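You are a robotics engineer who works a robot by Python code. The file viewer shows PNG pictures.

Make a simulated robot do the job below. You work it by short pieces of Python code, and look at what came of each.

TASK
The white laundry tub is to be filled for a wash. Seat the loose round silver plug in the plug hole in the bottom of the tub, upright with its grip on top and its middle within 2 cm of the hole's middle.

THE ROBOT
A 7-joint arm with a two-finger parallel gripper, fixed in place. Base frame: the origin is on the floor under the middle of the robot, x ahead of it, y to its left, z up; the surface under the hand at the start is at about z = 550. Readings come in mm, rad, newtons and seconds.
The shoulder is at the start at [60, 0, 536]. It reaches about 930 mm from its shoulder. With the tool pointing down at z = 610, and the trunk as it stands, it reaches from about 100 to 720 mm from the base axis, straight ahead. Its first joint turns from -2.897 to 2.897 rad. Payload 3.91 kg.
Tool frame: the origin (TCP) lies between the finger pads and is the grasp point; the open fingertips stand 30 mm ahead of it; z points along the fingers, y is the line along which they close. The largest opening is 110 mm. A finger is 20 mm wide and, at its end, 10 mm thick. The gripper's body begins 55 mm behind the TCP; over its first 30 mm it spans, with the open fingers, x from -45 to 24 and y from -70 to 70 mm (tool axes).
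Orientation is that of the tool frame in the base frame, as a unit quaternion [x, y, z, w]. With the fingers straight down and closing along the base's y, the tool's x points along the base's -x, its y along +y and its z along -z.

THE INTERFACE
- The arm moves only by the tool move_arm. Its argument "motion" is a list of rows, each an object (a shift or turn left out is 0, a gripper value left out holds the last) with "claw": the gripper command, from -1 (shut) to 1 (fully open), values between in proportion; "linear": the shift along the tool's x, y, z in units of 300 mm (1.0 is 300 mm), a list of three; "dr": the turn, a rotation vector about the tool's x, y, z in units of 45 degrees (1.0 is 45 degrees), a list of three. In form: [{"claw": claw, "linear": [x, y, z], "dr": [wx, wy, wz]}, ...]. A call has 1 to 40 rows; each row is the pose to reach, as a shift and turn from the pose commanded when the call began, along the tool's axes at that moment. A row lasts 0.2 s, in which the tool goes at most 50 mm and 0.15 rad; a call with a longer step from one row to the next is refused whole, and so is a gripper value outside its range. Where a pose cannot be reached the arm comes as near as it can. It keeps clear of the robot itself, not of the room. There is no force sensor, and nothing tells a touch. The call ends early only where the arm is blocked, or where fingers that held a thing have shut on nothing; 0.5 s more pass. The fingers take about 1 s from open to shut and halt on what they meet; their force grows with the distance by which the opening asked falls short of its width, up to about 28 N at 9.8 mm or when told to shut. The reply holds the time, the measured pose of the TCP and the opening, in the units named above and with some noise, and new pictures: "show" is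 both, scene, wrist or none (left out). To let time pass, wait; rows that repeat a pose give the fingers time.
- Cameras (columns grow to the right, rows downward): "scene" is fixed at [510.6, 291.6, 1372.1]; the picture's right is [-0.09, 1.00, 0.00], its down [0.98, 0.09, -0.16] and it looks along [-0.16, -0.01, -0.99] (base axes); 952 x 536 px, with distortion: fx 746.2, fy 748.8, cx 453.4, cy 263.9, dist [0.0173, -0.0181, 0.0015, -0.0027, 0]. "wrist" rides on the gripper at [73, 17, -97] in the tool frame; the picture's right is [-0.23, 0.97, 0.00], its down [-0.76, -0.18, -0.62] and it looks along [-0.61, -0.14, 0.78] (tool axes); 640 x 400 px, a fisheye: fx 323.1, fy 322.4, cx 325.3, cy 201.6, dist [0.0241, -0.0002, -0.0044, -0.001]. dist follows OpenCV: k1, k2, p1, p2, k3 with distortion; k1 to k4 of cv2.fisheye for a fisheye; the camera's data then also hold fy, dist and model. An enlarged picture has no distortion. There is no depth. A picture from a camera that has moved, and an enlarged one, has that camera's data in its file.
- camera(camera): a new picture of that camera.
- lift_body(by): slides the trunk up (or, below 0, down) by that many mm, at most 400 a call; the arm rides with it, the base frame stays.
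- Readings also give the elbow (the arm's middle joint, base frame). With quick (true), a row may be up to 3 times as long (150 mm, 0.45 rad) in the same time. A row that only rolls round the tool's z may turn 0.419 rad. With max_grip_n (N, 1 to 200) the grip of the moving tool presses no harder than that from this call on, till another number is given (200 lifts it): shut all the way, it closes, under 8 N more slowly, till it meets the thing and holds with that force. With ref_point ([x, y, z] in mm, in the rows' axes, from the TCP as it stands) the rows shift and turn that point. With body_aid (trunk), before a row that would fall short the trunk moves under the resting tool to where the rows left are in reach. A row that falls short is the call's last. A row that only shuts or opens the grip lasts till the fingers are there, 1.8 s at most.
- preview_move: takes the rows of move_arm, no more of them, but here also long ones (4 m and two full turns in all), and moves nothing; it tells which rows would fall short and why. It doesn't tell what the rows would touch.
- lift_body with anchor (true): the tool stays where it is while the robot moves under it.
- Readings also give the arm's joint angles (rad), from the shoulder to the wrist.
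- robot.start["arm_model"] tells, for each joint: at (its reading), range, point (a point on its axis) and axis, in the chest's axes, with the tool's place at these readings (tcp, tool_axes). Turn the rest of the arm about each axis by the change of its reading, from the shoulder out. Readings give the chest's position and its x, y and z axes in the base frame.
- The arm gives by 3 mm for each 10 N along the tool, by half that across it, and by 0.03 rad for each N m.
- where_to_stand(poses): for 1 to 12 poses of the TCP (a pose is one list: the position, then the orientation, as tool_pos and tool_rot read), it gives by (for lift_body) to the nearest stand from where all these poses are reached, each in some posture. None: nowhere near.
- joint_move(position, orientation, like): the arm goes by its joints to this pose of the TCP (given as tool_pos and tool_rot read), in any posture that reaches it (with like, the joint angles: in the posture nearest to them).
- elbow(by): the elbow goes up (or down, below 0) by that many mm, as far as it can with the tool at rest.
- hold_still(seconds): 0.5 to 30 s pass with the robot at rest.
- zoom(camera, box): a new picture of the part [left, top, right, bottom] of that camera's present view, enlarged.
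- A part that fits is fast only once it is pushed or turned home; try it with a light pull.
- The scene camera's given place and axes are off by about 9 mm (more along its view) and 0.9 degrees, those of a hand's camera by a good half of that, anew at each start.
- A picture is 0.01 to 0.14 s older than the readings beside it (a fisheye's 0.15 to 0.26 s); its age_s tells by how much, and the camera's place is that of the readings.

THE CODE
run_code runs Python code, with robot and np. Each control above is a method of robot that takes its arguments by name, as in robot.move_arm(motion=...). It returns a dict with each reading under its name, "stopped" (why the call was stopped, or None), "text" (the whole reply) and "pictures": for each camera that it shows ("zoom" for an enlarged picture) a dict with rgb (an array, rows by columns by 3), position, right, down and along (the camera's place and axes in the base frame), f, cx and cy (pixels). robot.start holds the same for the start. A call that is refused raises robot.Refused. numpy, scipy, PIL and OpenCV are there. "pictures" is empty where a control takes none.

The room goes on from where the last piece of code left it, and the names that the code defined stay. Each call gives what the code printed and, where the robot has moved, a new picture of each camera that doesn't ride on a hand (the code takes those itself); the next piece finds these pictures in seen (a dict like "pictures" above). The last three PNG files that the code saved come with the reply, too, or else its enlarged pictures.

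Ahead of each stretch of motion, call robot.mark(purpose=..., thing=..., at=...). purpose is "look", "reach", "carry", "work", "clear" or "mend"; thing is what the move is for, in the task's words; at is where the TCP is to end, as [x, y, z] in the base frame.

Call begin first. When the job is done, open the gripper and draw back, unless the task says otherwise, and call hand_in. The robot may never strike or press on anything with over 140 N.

Request:
begin()

```text
The code runs in /workdir/runs/start0.
t: 0.0
tool_pos: [439.5, 100.3, 836.7]
tool_rot: [0.0, 1.0, 0.0, -0.001]
finger_gap: 109.9
joint angles: [-0.278, 0.093, -0.026, 1.18, 0.003, 1.869, 0.253]
elbow: [131.2, 20.9, 905.2]
trunk travel left (down, up): [-91.0, 99.0]
chest position: [0.6, 1.3, 536.4]
chest axes: [[1.0, 0.0, -0.0013], [0.0, 1.0, -0.0015], [0.0013, 0.0015, 1.0]]
at 0 s; pictures: scene
```

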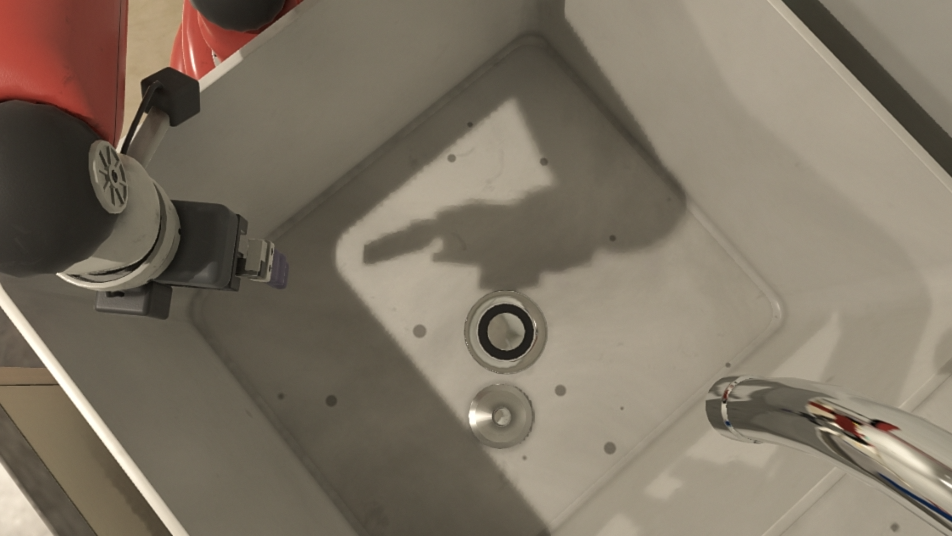

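```python
from PIL import Image
import json
print(robot.start.keys())
print(robot.start['arm_model'])
z=robot.zoom(camera='scene',box=[420,270,600,470])
p=z['pictures']['zoom']; print({k:v for k,v in p.items() if k!='rgb'}, p['rgb'].shape)
Image.fromarray(p['rgb']).save('z0.png'); Z0=p
w=robot.camera(camera='wrist')
p=w['pictures']['wrist']; print({k:v for k,v in p.items() if k!='rgb'}); W0=p
Image.fromarray(p['rgb']).resize((1280,800),Image.LANCZOS).save('w0.png')
s=robot.camera(camera='scene'); S0=s['pictures']['scene']; print({k:v for k,v in S0.items() if k!='rgb'})
```

```text
dict_keys(['stopped', 'text', 't', 'tool_pos', 'tool_rot', 'finger_gap', 'joint angles', 'elbow', 'trunk travel left (down, up)', 'chest position', 'chest axes', 'pictures', 'arm_model'])
{'at': [-0.27698, 0.0918, -0.02566, 1.18037, 0.00279, 1.86907, 0.25237], 'range': [[-2.86234, 2.86234], [-1.46608, 2.05949], [-2.56563, 2.56563], [0.03491, 2.56563], [-2.86234, 2.86234], [-2.00713, 2.00713], [-3.00197, 3.00197]], 'point': [[59.5, -0.6, -167.2], [59.3, -0.8, 0.3], [69.0, 1.8, 112.2], [128.5, 17.4, 369.8], [219.9, 41.0, 438.8], [437.3, 96.9, 508.3], [437.4, 97.0, 438.3]], 'axis': [[0.0013, 0.0015, -1.0], [-0.2734, 0.9619, 0.0011], [0.0868, 0.0235, 0.9959], [-0.2488, 0.9686, -0.0012], [0.9251, 0.238, 0.2959], [-0.2496, 0.9683, 0.0015], [0.0016, 0.002, -1.0]], 'slides': [False, False, False, False, False, False, False], 'tcp': [437.6, 97.3, 303.3], 'tool_axes': [[-1.0, 0.0001, -0.0016], [0.0001, 1.0, 0.002], [0.0016, 0.002, -1.0]]}
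{'position': array([ 510.6,  291.6, 1372.1]), 'right': array([-0.09  ,  0.9959,  0.    ]), 'down': array([ 0.9831,  0.0888, -0.1599]), 'along': array([-0.1592, -0.0144, -0.9871]), 'f': 2013.5, 'cx': 323.0, 'cy': -16.4, 'age_s': 0.05} (537, 952, 3)
{'position': array([367.4, 117.2, 934.1]), 'right': array([ 0.2285,  0.9735, -0.0017]), 'down': array([ 0.7622, -0.1778,  0.6225]), 'along': array([ 0.6058, -0.1435, -0.7826]), 'f': 323.1, 'cx': 325.3, 'cy': 201.6, 'fy': 322.4, 'dist': array([ 0.0241, -0.0002, -0.0044, -0.001 ]), 'model': 'fisheye', 'age_s': 0.239}
{'position': array([ 510.6,  291.6, 1372.1]), 'right': array([-0.09  ,  0.9959,  0.    ]), 'down': array([ 0.9831,  0.0888, -0.1599]), 'along': array([-0.1592, -0.0144, -0.9871]), 'f': 746.2, 'cx': 453.4, 'cy': 263.9, 'fy': 748.8, 'dist': array([ 0.0173, -0.0181,  0.0015, -0.0027,  0.    ]), 'model': 'radial', 'age_s': 0.05}
at 0 s; pictures: z0.png, w0.png
```

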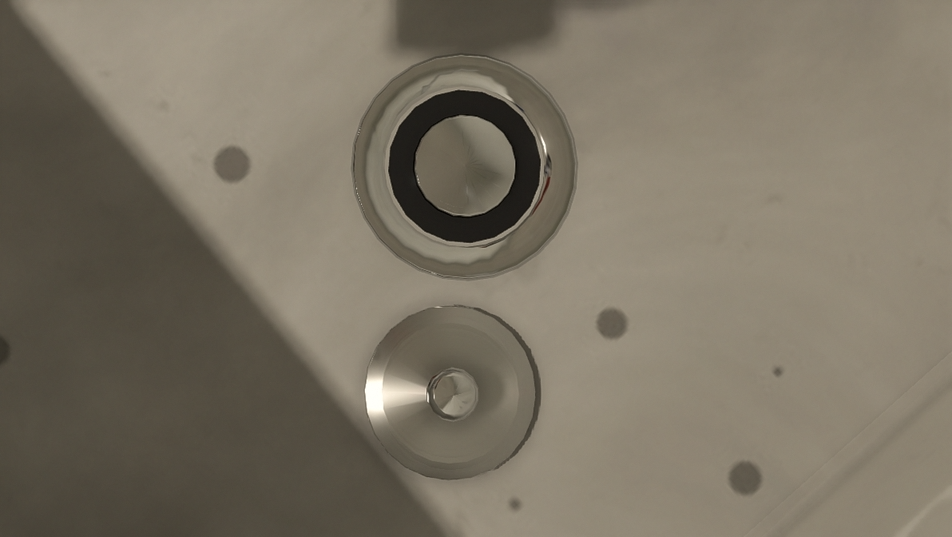

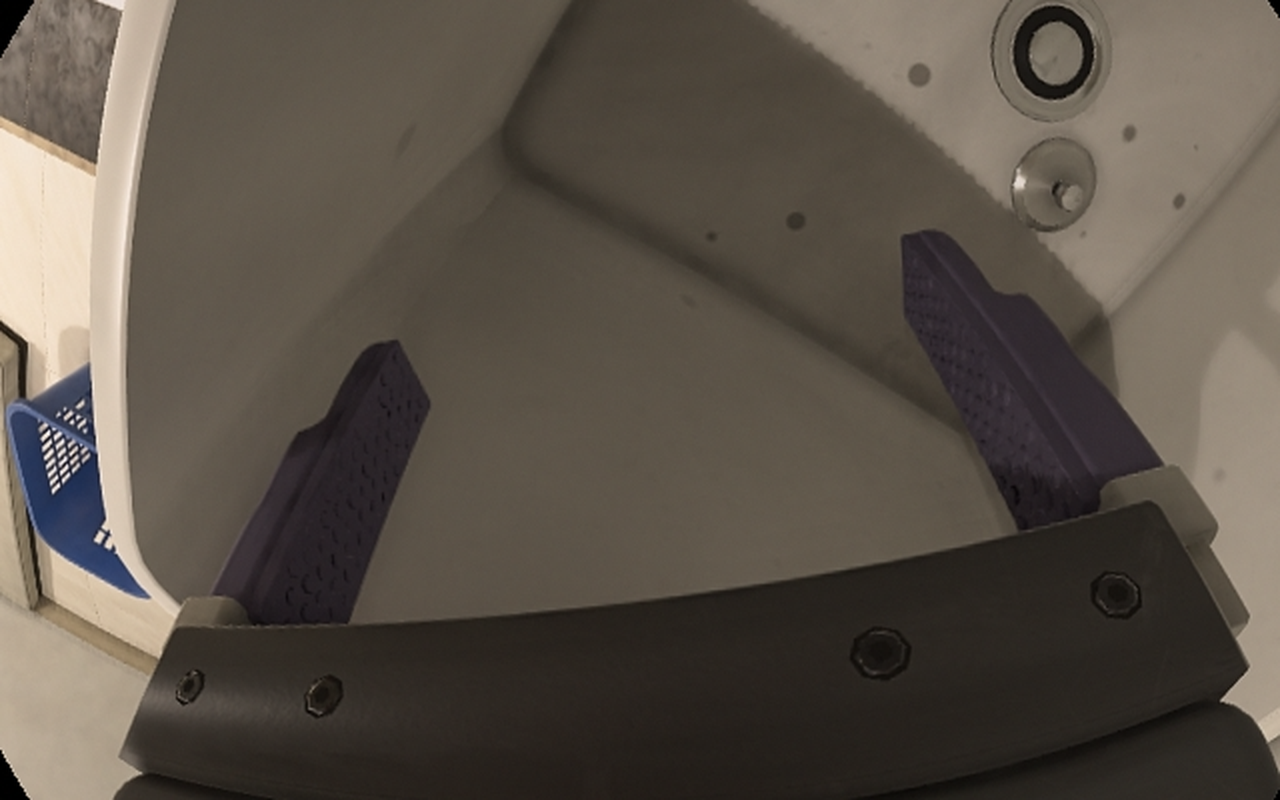

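```python
import cv2
def ray(p,u,v):
    K=np.array([[p['f'],0,p['cx']],[0,p.get('fy',p['f']),p['cy']],[0,0,1.]])
    pt=np.array([[[u,v]]],float)
    m=p.get('model')
    if m=='fisheye': n=cv2.fisheye.undistortPoints(pt,K,np.array(p['dist']).reshape(4,1))[0,0]
    elif m=='radial': n=cv2.undistortPoints(pt,K,np.array(p['dist']))[0,0]
    else: n=np.array([(u-K[0,2])/K[0,0],(v-K[1,2])/K[1,1]])
    d=n[0]*np.array(p['right'])+n[1]*np.array(p['down'])+np.array(p['along'])
    return np.array(p['position'],float),d/np.linalg.norm(d)
def atz(p,u,v,z):
    o,d=ray(p,u,v); return o+d*(z-o[2])/d[2]
def tri(*rs):
    A=np.zeros((3,3));b=np.zeros(3)
    for o,d in rs:
        M=np.eye(3)-np.outer(d,d);A+=M;b+=M@o
    x=np.linalg.solve(A,b)
    return x,[round(float(np.linalg.norm(np.cross(x-o,d))),1) for o,d in rs]
def proj(p,X):
    d=np.array(X,float)-p['position']; c=np.array([d@p['right'],d@p['down'],d@p['along']])
    K=np.array([[p['f'],0,p['cx']],[0,p.get('fy',p['f']),p['cy']],[0,0,1.]])
    m=p.get('model')
    if m=='fisheye': return cv2.fisheye.projectPoints(c.reshape(1,1,3),np.zeros(3),np.zeros(3),K,np.array(p['dist']).reshape(4,1))[0][0,0]
    if m=='radial': return cv2.projectPoints(c.reshape(1,1,3),np.zeros(3),np.zeros(3),K,np.array(p['dist']))[0][0,0]
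    return (K@c/c[2])[:2]
np.set_printoptions(precision=2,suppress=True)
pairs={'drain':((505.5,331),(1053,52)),'knob':((501.5,416),(1070,197)),'spotA':((419.5,331),(919,74)),'spotB':((560.5,390),(1130,132)),'spotC':((609.5,448),(1179,201)),'spotD':((331,400.5),(796,220)),'spotE':((280.5,396),(711,236))}
for k,(a,b) in pairs.items():
    print(k,tri(ray(S0,*a),ray(W0,(b[0]-.5)/2,(b[1]-.5)/2)),atz(S0,*a,550))
z=robot.zoom(camera='wrist',box=[470,0,590,130]); ZW0=z['pictures']['zoom']; Image.fromarray(ZW0['rgb']).save('zw0.png')
z=robot.zoom(camera='scene',box=[455,371,550,461]); Z1=z['pictures']['zoom']; Image.fromarray(Z1['rgb']).save('z1.png')
```

```text
drain (array([446.08, 343.49, 567.9 ]), [2.6, 2.6]) [447.04 343.41 550.  ]
knob (array([534.78, 345.37, 589.37]), [2.8, 2.8]) [538.35 346.32 550.  ]
spotA (array([453.99, 251.99, 567.54]), [3.3, 3.3]) [455.52 249.21 550.  ]
spotB (array([502.39, 407.06, 568.05]), [3.3, 3.3]) [505.15 407.97 550.  ]
spotC (array([557.5 , 462.3 , 567.96]), [3.1, 3.1]) [561.25 464.42 550.  ]
spotD (array([535.66, 166.62, 563.41]), [3.9, 3.9]) [538.38 161.31 550.  ]
spotE (array([536.25, 112.48, 561.43]), [3.8, 3.8]) [538.41 106.47 550.  ]
at 0 s; pictures: zw0.png, z1.png
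```

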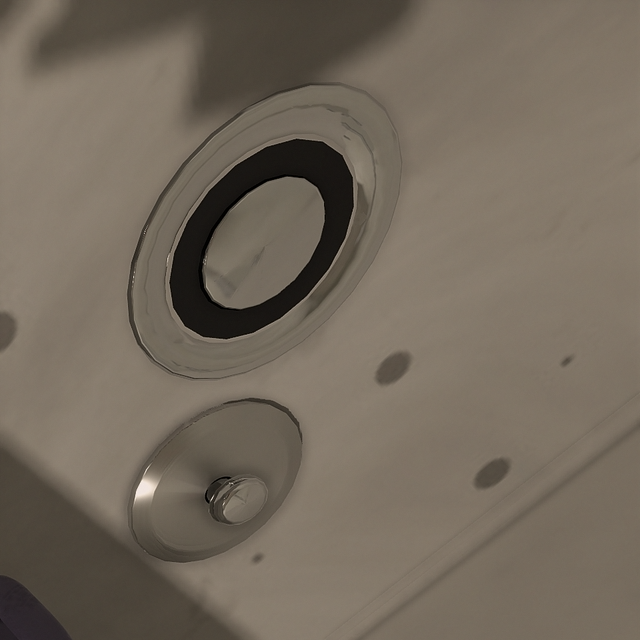

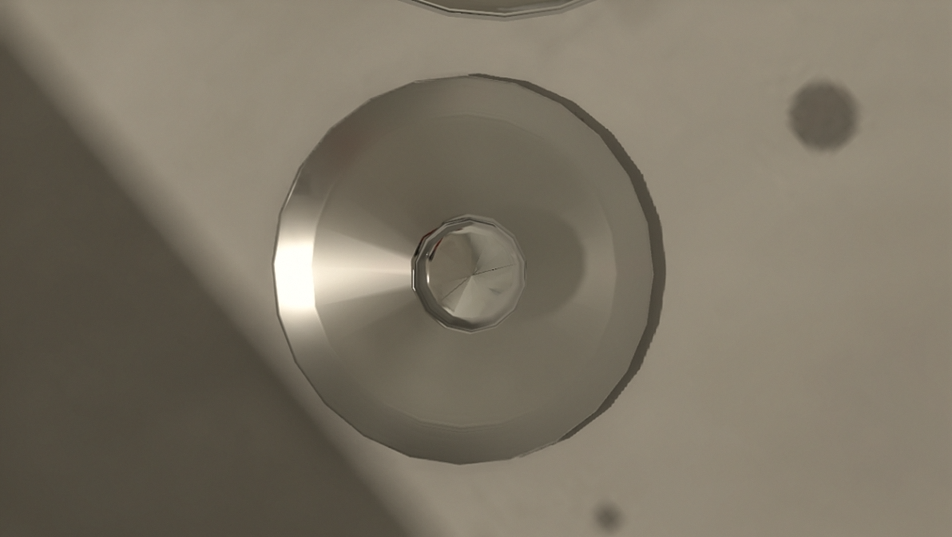

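```python
Image.fromarray(S0['rgb']).resize((1904,1072),Image.LANCZOS).save('s0.png')
z=robot.zoom(camera='wrist',box=[0,0,320,400]); ZW1=z['pictures']['zoom']; Image.fromarray(ZW1['rgb']).save('zw1.png')
g=S0['rgb'].astype(float).mean(2)
for v in (300,350,400,450,500,530):
    row=g[v,:230]; idx=np.where(row>200)[0]; print(v,idx[idx>(v-300)*0.7-10])
g=W0['rgb'].astype(float).mean(2)
for v in (10,60,110,160,210,260):
    print(v,g[v,40:95].astype(int))
```

```text
300 [0 1 2 3 4 5 6 7 8 9]
350 [34 35 36 37 38 39 40 41 42 43 44 45 46 47]
400 [72 73 74 75 76 77 78 79 80 81 82 83 84]
450 [110 111 112 113 114 115 116 117 118 119 120]
500 [147 148 149 150 151 152 153 154 155 156 157]
530 [170 171 172 173 174 175 176 177]
10 [144 145 141 135 135 128 118 119 117 111 106 118 117 113 105  98  99 101
 113 109 176 200 193 189 186 184 181 180 179 176 178 176 176 177 176 176
 175 177 179 178 181 166 151 146 144 103  75  80  82  81  82  82  83  82
  83]
60 [ 84  79  81  91  95  97  98 101  98  95  83 220 204 197 194 192 188 187
 186 186 186 184 185 186 186 190 194 197 201 216 196 162 152 151  94  79
  83  84  84  83  86  85  84  85  86  84  84  84  83  85  84  84  84  84
  83]
110 [221 220 223 219 221 222 203 195 196 194 194 192 192 193 195 196 197 200
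 204 210 217 224 231 219 170 158 154 100  84  86  86  86  87  87  87  86
  87  87  88  88  88  86  88  89  89  88  88  89  88  89  89  88  88  89
  89]
160 [217 219 217 216 215 190 193 193 192 193 192 192 193 195 198 202 206 212
 216 225 191 164 161 121  80  86  87  87  87  86  86  86  86  87  86  87
  87  87  86  89  87  87  87  86  86  88  87  89  88  88  88  88  89  87
  87]
210 [ 73 175 202  71  82  88  68 224 204 201 199 199 199 199 199 200 200 201
 200 202 191 172 165 135  83  88  89  88  89  90  92  90  90  90  90  90
  90  90  90  90  91  90  89  90  91  93  91  93  92  91  91  92  93  92
  92]
260 [ 67  67  66  65  66  64  64  63  61  61  57  49 118 215 203 201 201 201
 200 200 200 197 197 197 186 174 160 101  99 100 101 100  99  99  98  98
  97  97  94  94  94  92  93  92  93  90  91  89  90  88  88  86  90  88
  86]
at 0 s; pictures: s0.png, zw1.png
```

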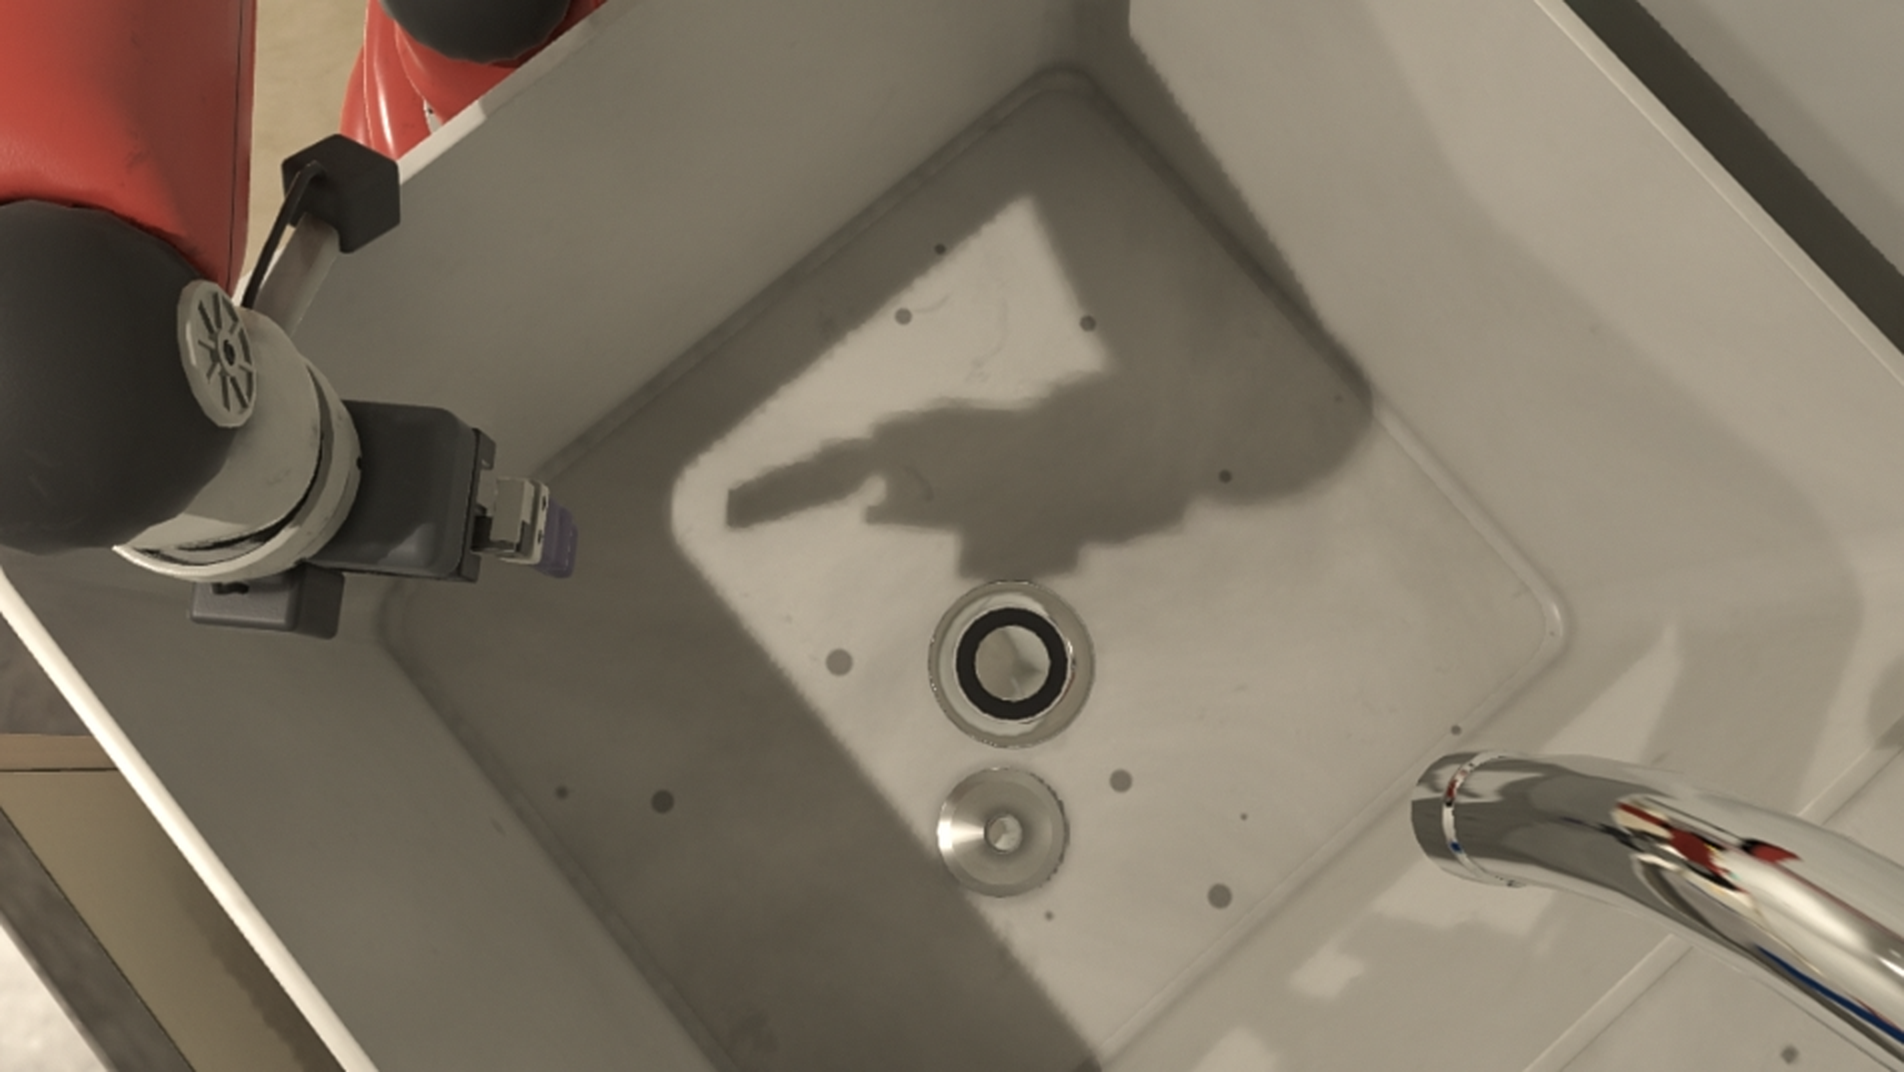

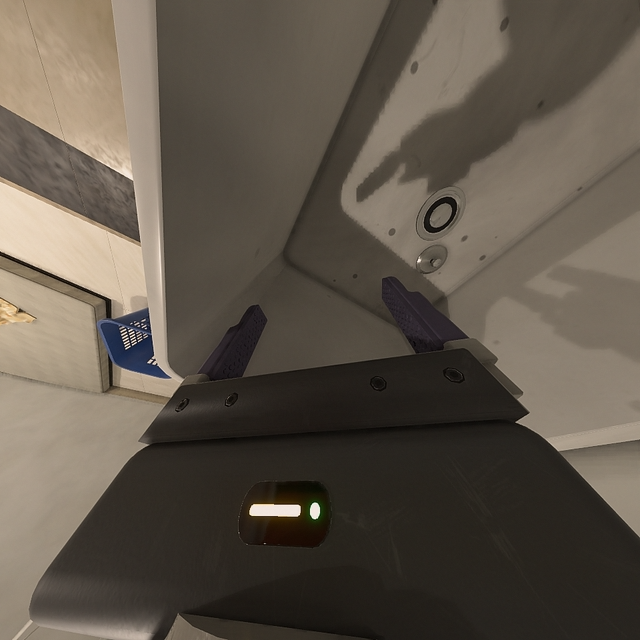

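```python
def plane(p,pts):
    D=np.array([ray(p,*q)[1] for q in pts]); n=np.linalg.svd(D)[2][-1]; return n,n@p['position']
wi=[(85,10),(74,60),(66.7,110),(63,160),(63,210),(66.5,260)]
wo=[(59.7,10),(50.5,60),(45.8,110),(44.5,160),(46.5,210),(52,260)]
for wp,sp in ((wi,[(201,94),(242,58),(320,0)]),(wo,[(199,80),(240,49),(304,0)])):
    n,c=plane(W0,wp)
    for q in sp:
        o,d=ray(S0,*q); print(o+d*(c-n@o)/(n@d))
for zz in (800,830,860):
    print(zz,'front',[atz(S0,*q,zz)[:2] for q in [(201,94),(320,0)]],'w',[atz(W0,*q,zz)[:2] for q in wi[::2]+[(80,293)]],'left',[atz(S0,*q,zz)[:2] for q in [(9,300),(179,530)]],'right',[atz(S0,*q,zz)[:2] for q in [(768,0),(951,188)]],'back',[atz(S0,*q,zz)[:2] for q in [(762,535),(951,365)]])
print('floor corners',[atz(S0,*q,560)[:2] for q in [(535,25),(185,305),(790,315)]])
print(robot.where_to_stand(poses=[[535,345,595,0,1,0,0],[446,343,595,0,1,0,0]])['text'])
print(robot.preview_move(motion=[{'linear':[-(535-439.5)/300,(345-100.3)/300,(836.7-690)/300]},{'linear':[-(535-439.5)/300,(345-100.3)/300,(836.7-595)/300]}]))
```

```text
[326.5   97.9  873.96]
[290.01 116.88 856.55]
[242.2  169.3  861.34]
[313.42  92.02 866.25]
[287.42 117.76 866.02]
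[244.93 158.47 864.47]
800 front [array([299.17,  69.15]), array([209.97, 154.61])] w [array([338.48,  12.13]), array([378.61, -27.87]), array([437.15, -86.21]), array([ 526.23, -158.42])] left [array([476.36, -52.43]), array([631.45, 101.73])] right [array([176.17, 522.03]), array([322.25, 669.79])] back [array([597.24, 526.68]), array([461.05, 667.26])]
830 front [array([310.25,  80.81]), array([225.73, 161.79])] w [array([344.95,  35.64]), array([376.1 ,   4.59]), array([421.54, -40.71]), array([490.7 , -96.76])] left [array([478.16, -34.39]), array([625.11, 111.69])] right [array([193.71, 509.95]), array([332.12, 649.95])] back [array([592.7 , 514.36]), array([463.65, 647.56])]
860 front [array([321.34,  92.48]), array([241.5 , 168.98])] w [array([351.42,  59.14]), array([373.59,  37.04]), array([405.94,   4.8 ]), array([455.17, -35.1 ])] left [array([479.96, -16.35]), array([618.78, 121.64])] right [array([211.24, 497.86]), array([342.  , 630.12])] back [array([588.15, 502.03]), array([466.25, 627.86])]
floor corners [array([ 91.71, 349.25]), array([450.71,  -6.86]), array([402.3, 650.6])]
by: 0.0
{'stopped': None, 'text': 'every row is in reach', 'every row is in reach': '', 'pictures': {}}
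at 0 s; pictures: scene
```

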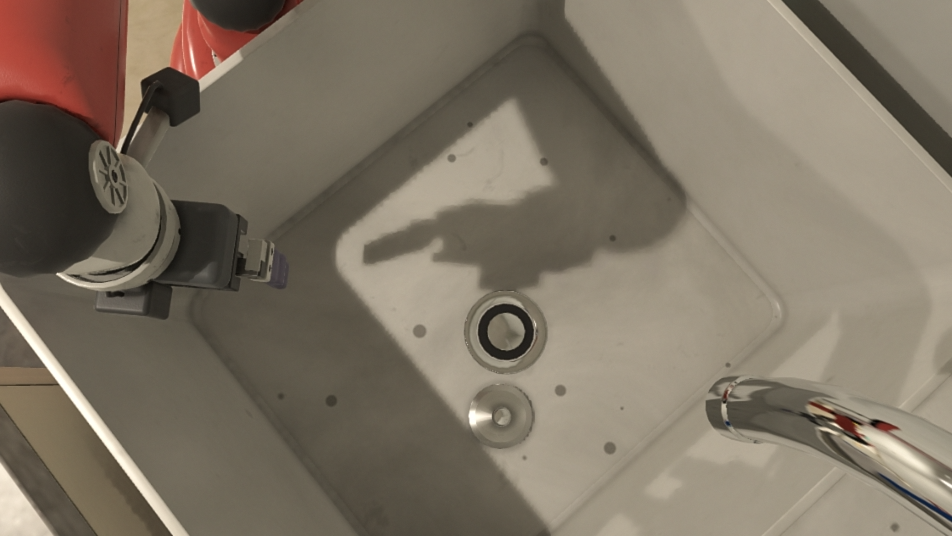

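```python
from scipy.spatial.transform import Rotation as Rot, Slerp
from scipy.optimize import least_squares
AM=robot.start['arm_model']; q0=np.array(AM['at']); PT=np.array(AM['point']); AX=np.array(AM['axis']); AX/=np.linalg.norm(AX,axis=1)[:,None]
def fk(q,chest):
    R=np.eye(3);t=np.zeros(3);P=[];A=[]
    for i in range(7):
        P.append(R@PT[i]+t+chest);A.append(R@AX[i])
        Ri=Rot.from_rotvec(AX[i]*(q[i]-q0[i])).as_matrix()
        t=t+R@(PT[i]-Ri@PT[i]);R=R@Ri
    return np.array(P),np.array(A),R@np.array(AM['tcp'])+t+chest,R@np.array(AM['tool_axes']).T
def ik(pos,Rm,chest,qi=q0):
    def f(q):
        P,A,t,R=fk(q,chest)
        return np.r_[t-pos,300*Rot.from_matrix(R.T@Rm).as_rotvec(),20*q[2]]
    return least_squares(f,qi).x
def toolR(az,tilt):
    return (Rot.from_euler('z',az,degrees=True)*Rot.from_euler('y',180-tilt,degrees=True)).as_matrix()
rim=np.array([[a,405-a,862.] for a in np.linspace(60,450,200)])
def seg(a,b):
    d=b-a;s=np.clip((rim-a)@d/(d@d),0,1);return np.linalg.norm(rim-a-s[:,None]*d,axis=1).min()
def clear(q,chest):
    P,A,t,R=fk(q,chest)
    return dict(elbow=round(np.linalg.norm(rim-P[3],axis=1).min()),upper=round(seg(P[1],P[1]+A[2]*300)),upl=round(seg(P[1],P[3])),fore=round(seg(P[4],P[5])),e2f=round(seg(P[3],P[4])),forel=round(seg(P[3],P[5])))
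for lift in (70,99):
  ch=np.array([.6,1.3,536.4+lift])
  for tilt in (0,15,20,25,30,35,45):
    for nm,pos in (('plug',[535,345,578]),('drain',[446,343,578])):
        Rm=toolR(38,tilt); tcp=np.array(pos)-Rm[:,2]*22
        q=ik(tcp,Rm,ch); print(lift,tilt,nm,clear(q,ch),fk(q,ch)[0][3].round(),q)
P,A,t,R=fk(q0,np.array([.6,1.3,536.4]))
print([proj(S0,x).round() for x in P],proj(S0,(P[4]+P[5])/2),proj(S0,t))
```

```text
70 0 plug {'elbow': 27, 'upper': 72, 'upl': 15, 'fore': 121, 'e2f': 27, 'forel': 26} [262. 147. 889.] [-0.63  0.63 -0.    1.3  -0.    1.22 -0.04]
70 0 drain {'elbow': 86, 'upper': 119, 'upl': 80, 'fore': 81, 'e2f': 60, 'forel': 45} [204. 128. 930.] [-0.73  0.44  0.    1.62 -0.    1.09  0.06]
70 15 plug {'elbow': 74, 'upper': 110, 'upl': 68, 'fore': 84, 'e2f': 54, 'forel': 41} [226. 120. 923.] [-0.62  0.47 -0.    1.58  0.01  0.83 -0.05]
70 15 drain {'elbow': 133, 'upper': 158, 'upl': 125, 'fore': 62, 'e2f': 65, 'forel': 38} [169.  99. 953.] [-0.73  0.3  -0.    1.85 -0.03  0.74  0.09]
70 20 plug {'elbow': 88, 'upper': 121, 'upl': 82, 'fore': 74, 'e2f': 57, 'forel': 41} [215. 112. 931.] [-0.62  0.43  0.    1.66  0.02  0.7  -0.05]
70 20 drain {'elbow': 146, 'upper': 169, 'upl': 137, 'fore': 54, 'e2f': 64, 'forel': 32} [159.  90. 958.] [-0.74  0.26  0.    1.92 -0.04  0.61  0.11]
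70 25 plug {'elbow': 101, 'upper': 132, 'upl': 95, 'fore': 66, 'e2f': 58, 'forel': 38} [206. 105. 938.] [-0.62  0.4  -0.    1.74  0.03  0.57 -0.07]
70 25 drain {'elbow': 158, 'upper': 179, 'upl': 148, 'fore': 45, 'e2f': 65, 'forel': 24} [150.  83. 963.] [-0.74  0.23 -0.    1.99 -0.07  0.49  0.13]
70 30 plug {'elbow': 112, 'upper': 140, 'upl': 105, 'fore': 59, 'e2f': 56, 'forel': 33} [198.  99. 943.] [-0.62  0.37  0.    1.82  0.05  0.43 -0.09]
70 30 drain {'elbow': 167, 'upper': 187, 'upl': 156, 'fore': 34, 'e2f': 66, 'forel': 15} [143.  77. 966.] [-0.74  0.2  -0.    2.06 -0.11  0.36  0.18]
70 35 plug {'elbow': 120, 'upper': 147, 'upl': 113, 'fore': 52, 'e2f': 52, 'forel': 27} [191.  94. 947.] [-0.62  0.34  0.    1.89  0.09  0.3  -0.12]
70 35 drain {'elbow': 175, 'upper': 194, 'upl': 163, 'fore': 23, 'e2f': 68, 'forel': 4} [137.  72. 968.] [-0.75  0.18  0.    2.13 -0.21  0.23  0.28]
70 45 plug {'elbow': 130, 'upper': 156, 'upl': 122, 'fore': 35, 'e2f': 41, 'forel': 12} [184.  88. 951.] [-0.61  0.32 -0.    2.03  4.23 -0.04 -4.27]
70 45 drain {'elbow': 182, 'upper': 200, 'upl': 170, 'fore': 1, 'e2f': 68, 'forel': 17} [131.  67. 970.] [-0.75  0.16  0.    2.25  0.89 -0.08 -0.83]
99 0 plug {'elbow': 50, 'upper': 66, 'upl': 27, 'fore': 130, 'e2f': 50, 'forel': 50} [267. 151. 912.] [-0.63  0.65  0.    1.34 -0.    1.15 -0.04]
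99 0 drain {'elbow': 101, 'upper': 117, 'upl': 85, 'fore': 97, 'e2f': 80, 'forel': 65} [211. 134. 953.] [-0.73  0.47 -0.    1.66 -0.    1.02  0.06]
99 15 plug {'elbow': 90, 'upper': 107, 'upl': 74, 'fore': 99, 'e2f': 74, 'forel': 61} [233. 125. 945.] [-0.62  0.5   0.    1.62  0.01  0.76 -0.05]
99 15 drain {'elbow': 142, 'upper': 155, 'upl': 125, 'fore': 78, 'e2f': 82, 'forel': 55} [179. 107. 977.] [-0.73  0.34 -0.    1.88 -0.03  0.66  0.09]
99 20 plug {'elbow': 102, 'upper': 119, 'upl': 86, 'fore': 90, 'e2f': 76, 'forel': 60} [224. 118. 953.] [-0.62  0.47 -0.    1.7   0.02  0.63 -0.06]
99 20 drain {'elbow': 154, 'upper': 165, 'upl': 135, 'fore': 69, 'e2f': 80, 'forel': 48} [169. 100. 982.] [-0.74  0.3  -0.    1.96 -0.05  0.53  0.11]
99 25 plug {'elbow': 112, 'upper': 128, 'upl': 97, 'fore': 83, 'e2f': 76, 'forel': 56} [216. 112. 960.] [-0.62  0.43 -0.    1.78  0.04  0.49 -0.07]
99 25 drain {'elbow': 163, 'upper': 174, 'upl': 144, 'fore': 59, 'e2f': 79, 'forel': 39} [162.  93. 986.] [-0.74  0.28 -0.    2.03 -0.08  0.41  0.15]
99 30 plug {'elbow': 121, 'upper': 136, 'upl': 105, 'fore': 76, 'e2f': 74, 'forel': 51} [209. 106. 965.] [-0.62  0.41  0.    1.85  0.06  0.36 -0.1 ]
99 30 drain {'elbow': 171, 'upper': 180, 'upl': 151, 'fore': 49, 'e2f': 77, 'forel': 29} [155.  88. 989.] [-0.74  0.25  0.    2.1  -0.15  0.28  0.21]
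99 35 plug {'elbow': 128, 'upper': 143, 'upl': 112, 'fore': 68, 'e2f': 69, 'forel': 44} [203. 102. 969.] [-0.62  0.39 -0.    1.92  0.12  0.22 -0.15]
99 35 drain {'elbow': 177, 'upper': 185, 'upl': 156, 'fore': 38, 'e2f': 76, 'forel': 19} [150.  84. 991.] [-0.75  0.23 -0.    2.16 -0.33  0.15  0.4 ]
99 45 plug {'elbow': 134, 'upper': 149, 'upl': 118, 'fore': 52, 'e2f': 57, 'forel': 29} [198.  98. 972.] [-0.61  0.37  0.    2.05 -0.52 -0.07  0.49]
99 45 drain {'elbow': 181, 'upper': 188, 'upl': 160, 'fore': 16, 'e2f': 71, 'forel': 2} [147.  82. 993.] [-0.75  0.22  0.    2.28  0.43 -0.16 -0.36]
[array([278.,  47.]), array([246., -16.]), array([218., -63.]), array([ 113., -201.]), array([  75., -151.]), array([ 39., 183.]), array([110., 218.])] [59.32 -6.48] [195.55 259.6 ]
at 0 s; pictures: none, as the robot has not moved
```

```python
def lld(o,d,a,b):
    e=(b-a)/np.linalg.norm(b-a); n=np.cross(d,e); n/=np.linalg.norm(n)
    s=np.linalg.lstsq(np.c_[d,-e],a-o,rcond=None)[0]
    return round(abs((o-a)@n),1),round(s[1])
for q in [(127,2),(126,60),(124,110),(121,140)]:
    o,d=ray(S0,*q); print(q,lld(o,d,P[5],P[4]),lld(o,d,P[5],P[3]))
for q in [(20,100),(25,276)]:
    o,d=ray(S0,*q); print('wrist r',np.linalg.norm(np.cross(P[5]-o,d)))
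for q in [(191,0),(284,0),(240,31)]:
    o,d=ray(S0,*q); print('sh r',np.linalg.norm(np.cross(P[1]-o,d)))
print('knob top',tri(ray(Z1,473,273),ray(ZW0,244,499)))
print('spotB',tri(ray(Z1,824,116),ray(ZW0,393.5,368)))
print('small',tri(ray(Z1,608,517),ray(ZW0,258,558)))
print('knob dia',np.linalg.norm(atz(Z1,412,273,582)-atz(Z1,526,273,582)),'disc',np.linalg.norm(atz(Z1,273,268,565)-atz(Z1,653,268,565)))
print('drain',np.linalg.norm(atz(Z0,352,166,562)-atz(Z0,577,166,562)),np.linalg.norm(atz(Z0,389,166,562)-atz(Z0,540,166,562)),np.linalg.norm(atz(Z0,415,166,562)-atz(Z0,515,166,562)))
z=robot.zoom(camera='wrist',box=[497,62,557,122]); ZW2=z['pictures']['zoom']; Image.fromarray(ZW2['rgb']).save('zw2.png')
z=robot.zoom(camera='scene',box=[455,281,555,381]); Z2=z['pictures']['zoom']; Image.fromarray(Z2['rgb']).save('z2.png')
```

```text
(127, 2) (np.float64(31.9), 120) (np.float64(25.5), 137)
(126, 60) (np.float64(32.9), 79) (np.float64(28.7), 90)
(124, 110) (np.float64(33.1), 47) (np.float64(30.6), 54)
(121, 140) (np.float64(32.4), 29) (np.float64(30.9), 34)
wrist r 36.58874035781303
wrist r 41.86779457943594
sh r 66.60323684056489
sh r 46.971052205382264
sh r 54.54856401558192
knob top (array([534.91, 346.26, 590.83]), [3.4, 3.4])
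spotB (array([503.23, 406.79, 568.97]), [2.8, 2.8])
small (array([575.58, 374.43, 568.22]), [3.0, 3.0])
knob dia 19.727528292288433 disc 67.18506839951189
drain 90.37818043864277 60.653801094378075 40.16808019495242
at 0 s; pictures: zw2.png, z2.png
```

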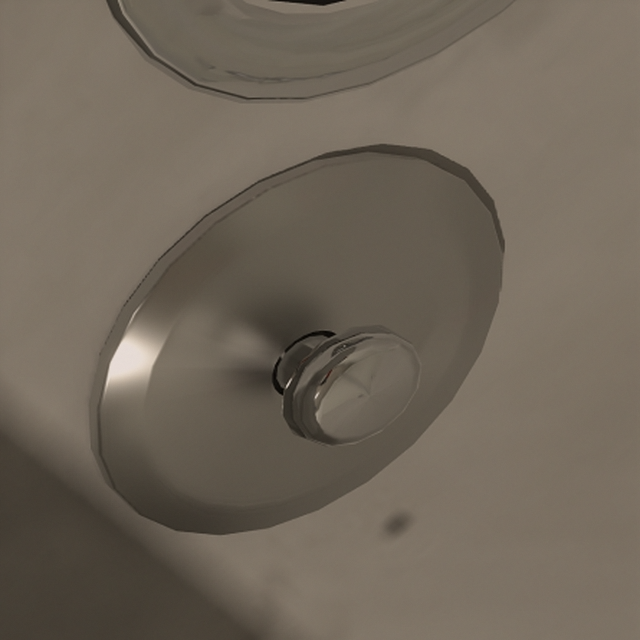

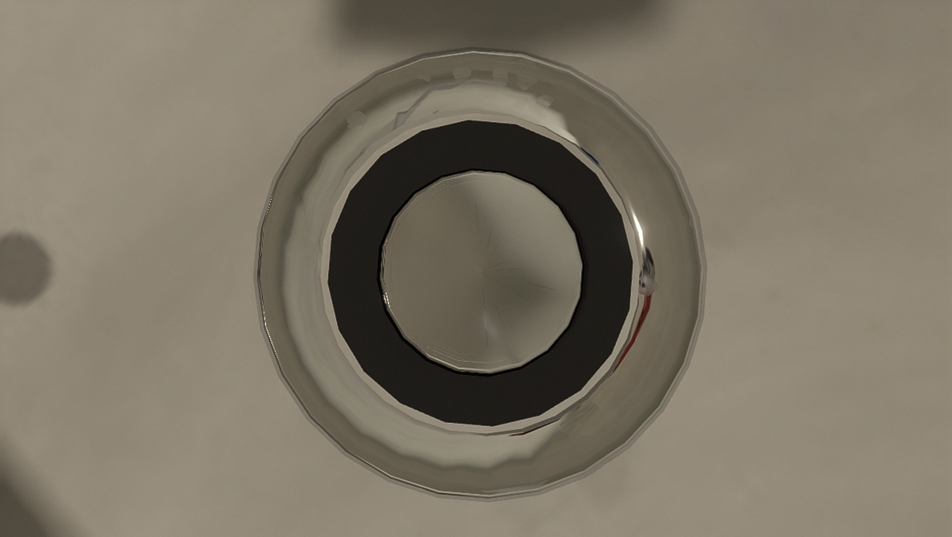

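```python
Rg=toolR(38,17)
pre=np.array([535,345,578])-Rg[:,2]*22+np.array([-8,-6,75])
print(pre)
robot.mark(purpose='reach',thing='round silver plug',at=[float(round(x)) for x in pre])
r=robot.lift_body(by=97,anchor=True); print(r['text'])
```

```text
[521.93 335.04 674.04]
t: 2.0
tool_pos: [439.4, 100.2, 836.2]
tool_rot: [0.0, 1.0, 0.0, -0.001]
finger_gap: 109.9
joint angles: [-0.33, 0.021, -0.077, 1.548, 0.002, 1.573, 0.253]
elbow: [106.2, 11.9, 1001.0]
trunk travel left (down, up): [-188.0, 2.0]
chest position: [-0.2, 0.7, 630.7]
chest axes: [[1.0, 0.0, -0.0012], [0.0, 1.0, -0.0015], [0.0012, 0.0015, 1.0]]
at 2 s; pictures: scene
```

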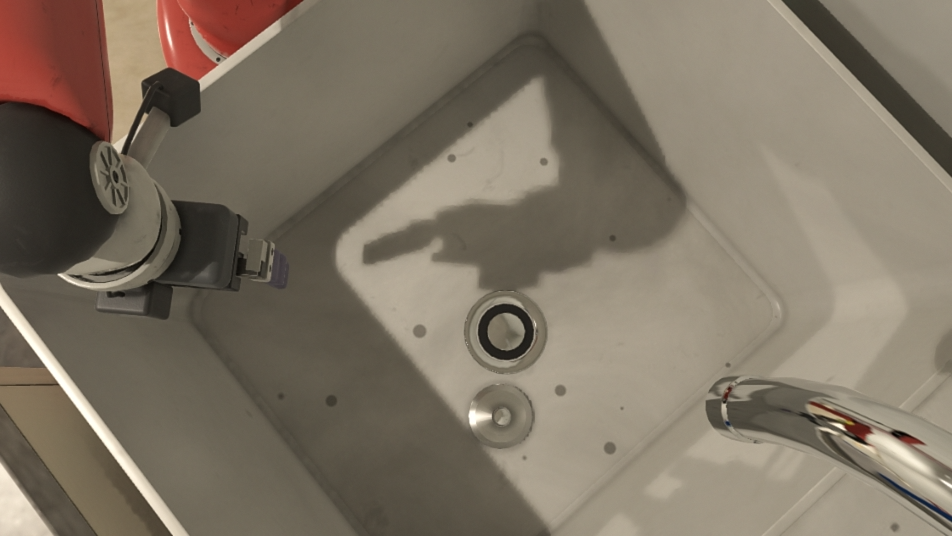

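```python
cmd_p=np.array([439.5,100.3,836.6]); cmd_R=Rot.from_quat([0,1,0,0]).as_matrix()
def rows_for(poses,claws):
    out=[]
    for (p,R),c in zip(poses,claws):
        row={'linear':(cmd_R.T@(p-cmd_p)/300).tolist(),'dr':(Rot.from_matrix(cmd_R.T@R).as_rotvec()/(np.pi/4)).tolist()}
        if c is not None: row['claw']=float(c)
        out.append(row)
    return out
def line(p1,R1,n):
    s=np.arange(1,n+1)/n; s=3*s**2-2*s**3
    sl=Slerp([0,1],Rot.from_matrix([cmd_R,R1]))
    return [(cmd_p+(p1-cmd_p)*x,sl(min(1,x)).as_matrix()) for x in s]
def go(poses,claws=None,**kw):
    global cmd_p,cmd_R
    if claws is None: claws=[None]*len(poses)
    r=robot.move_arm(motion=rows_for(poses,claws),**kw)
    print(r['text'],r['stopped'])
    if r['stopped'] is None: cmd_p,cmd_R=poses[-1]
    else: cmd_p=np.array(r['tool_pos']); cmd_R=Rot.from_quat(r['tool_rot']).as_matrix()
    return r
ch=np.array(r['chest position'])
poses=line(pre,Rg,14); ok=True
for p,R in poses:
    q=ik(p,R,ch); c=clear(q,ch); cam=p+R@np.array([73,17,-97]); dc=np.linalg.norm(rim-cam,axis=1).min()
    wr=fk(q,ch)[0][5]; dt=min(np.linalg.norm(wr-atz(S0,715,405,zz)) for zz in range(900,1150,10))
    print(p.round(),c['elbow'],c['fore'],round(dc),round(dt)); ok&=(dc>70 and c['fore']>80 and c['elbow']>90 and dt>110)
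if ok:
    r=go(poses,list(np.linspace(1,-0.1,15)[1:]),show='wrist')
    W1=r['pictures']['wrist']; Image.fromarray(W1['rgb']).resize((1280,800),Image.LANCZOS).save('w1.png')
```

```text
[441. 104. 834.] 247 178 90 295
[444. 113. 828.] 245 174 89 289
[449. 128. 817.] 240 167 90 279
[456. 147. 804.] 234 159 94 268
[464. 169. 789.] 225 150 104 254
[472. 193. 773.] 214 141 119 240
[481. 218. 755.] 201 133 138 226
[489. 243. 738.] 187 126 160 212
[498. 267. 721.] 172 120 182 198
[506. 289. 706.] 157 115 204 186
[512. 307. 693.] 144 111 223 176
[517. 322. 683.] 133 108 239 168
[521. 332. 676.] 126 106 249 163
[522. 335. 674.] 123 105 253 161
t: 6.0
tool_pos: [520.9, 332.5, 675.6]
tool_rot: [-0.322, 0.935, 0.046, 0.139]
finger_gap: 49.1
joint angles: [-0.482, 0.379, 0.183, 1.58, -0.082, 0.892, 0.021]
elbow: [210.4, 86.9, 966.9]
joints allow a turn about the tool's z of: [3.84, -3.665]
trunk travel left (down, up): [-188.0, 2.0]
chest position: [1.8, 1.2, 632.6]
chest axes: [[1.0, 0.0, -0.0019], [0.0, 1.0, -0.0027], [0.0019, 0.0027, 1.0]] None
at 6 s; pictures: scene, w1.png
```

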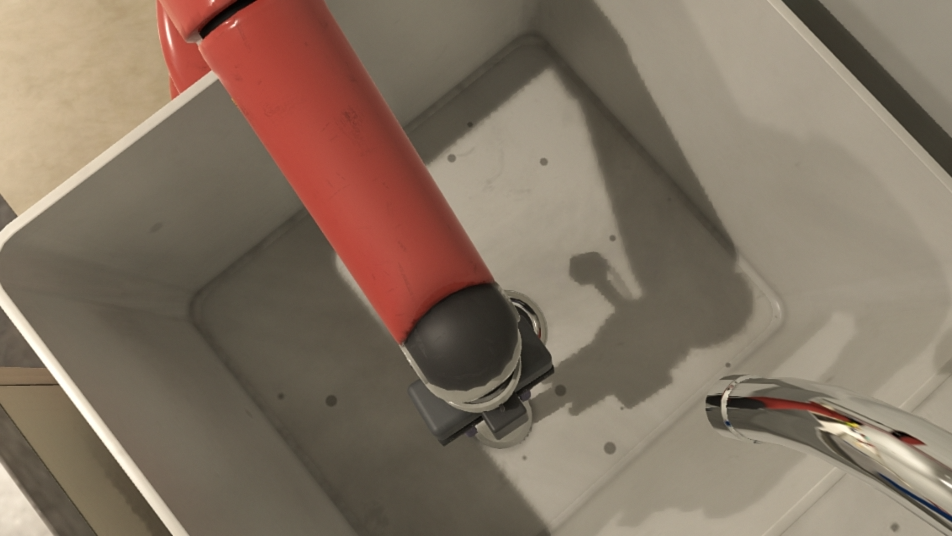

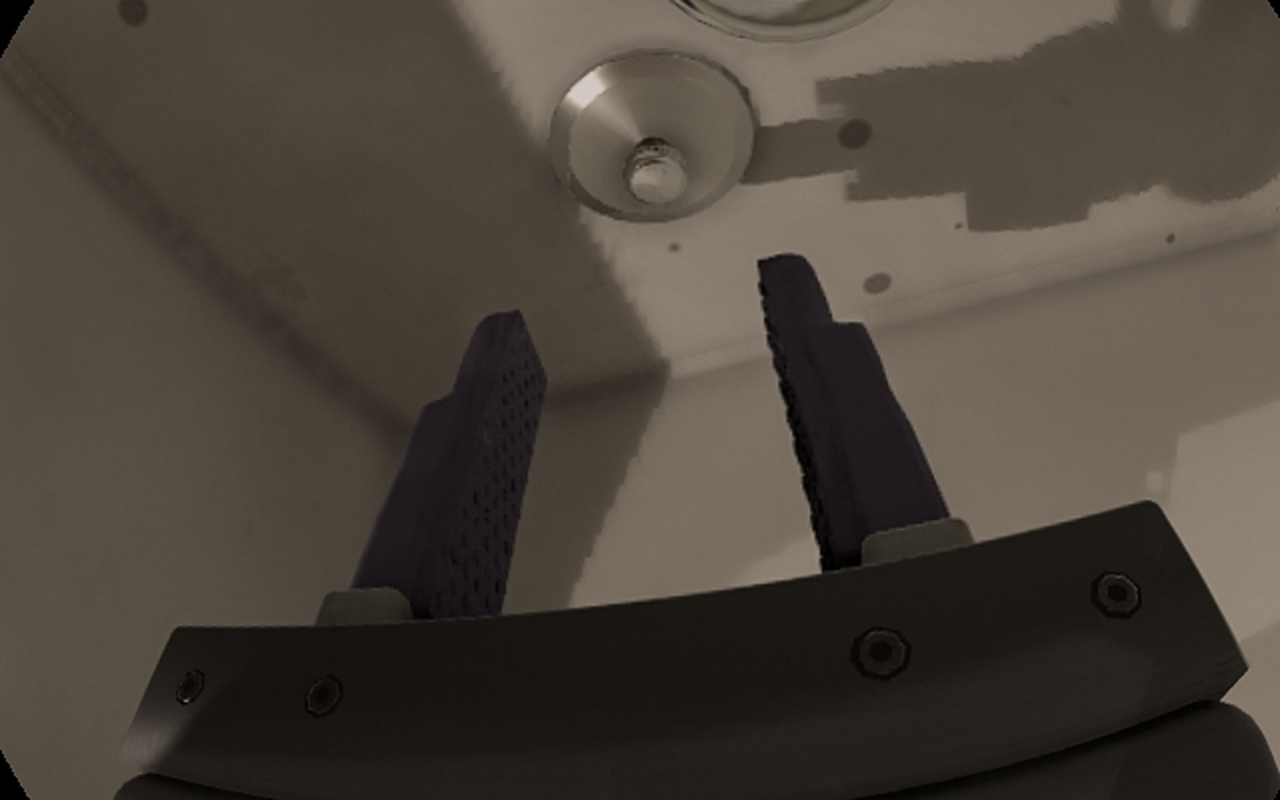

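```python
w=robot.camera(camera='wrist'); W1=w['pictures']['wrist']; print(w['text']); print({k:v for k,v in W1.items() if k!='rgb'})
z=robot.zoom(camera='wrist',box=[268,10,388,130]); ZW3=z['pictures']['zoom']; Image.fromarray(ZW3['rgb']).save('zw3.png')
z=robot.zoom(camera='wrist',box=[215,60,435,260]); ZW4=z['pictures']['zoom']
Image.fromarray((255*(ZW4['rgb']/255.)**0.6).astype(np.uint8)).resize((1280,1280),Image.LANCZOS).save('zw4.png')
S1=robot.camera(camera='scene')['pictures']['scene']
```

```text
taken
{'position': array([433.2, 285.1, 745.8]), 'right': array([-0.43,  0.9 ,  0.06]), 'down': array([0.54, 0.2 , 0.82]), 'along': array([ 0.72,  0.38, -0.57]), 'f': 323.1, 'cx': 325.3, 'cy': 201.6, 'fy': 322.4, 'dist': array([ 0.02, -0.  , -0.  , -0.  ]), 'model': 'fisheye', 'age_s': 0.222}
at 6 s; pictures: zw3.png, zw4.png
```

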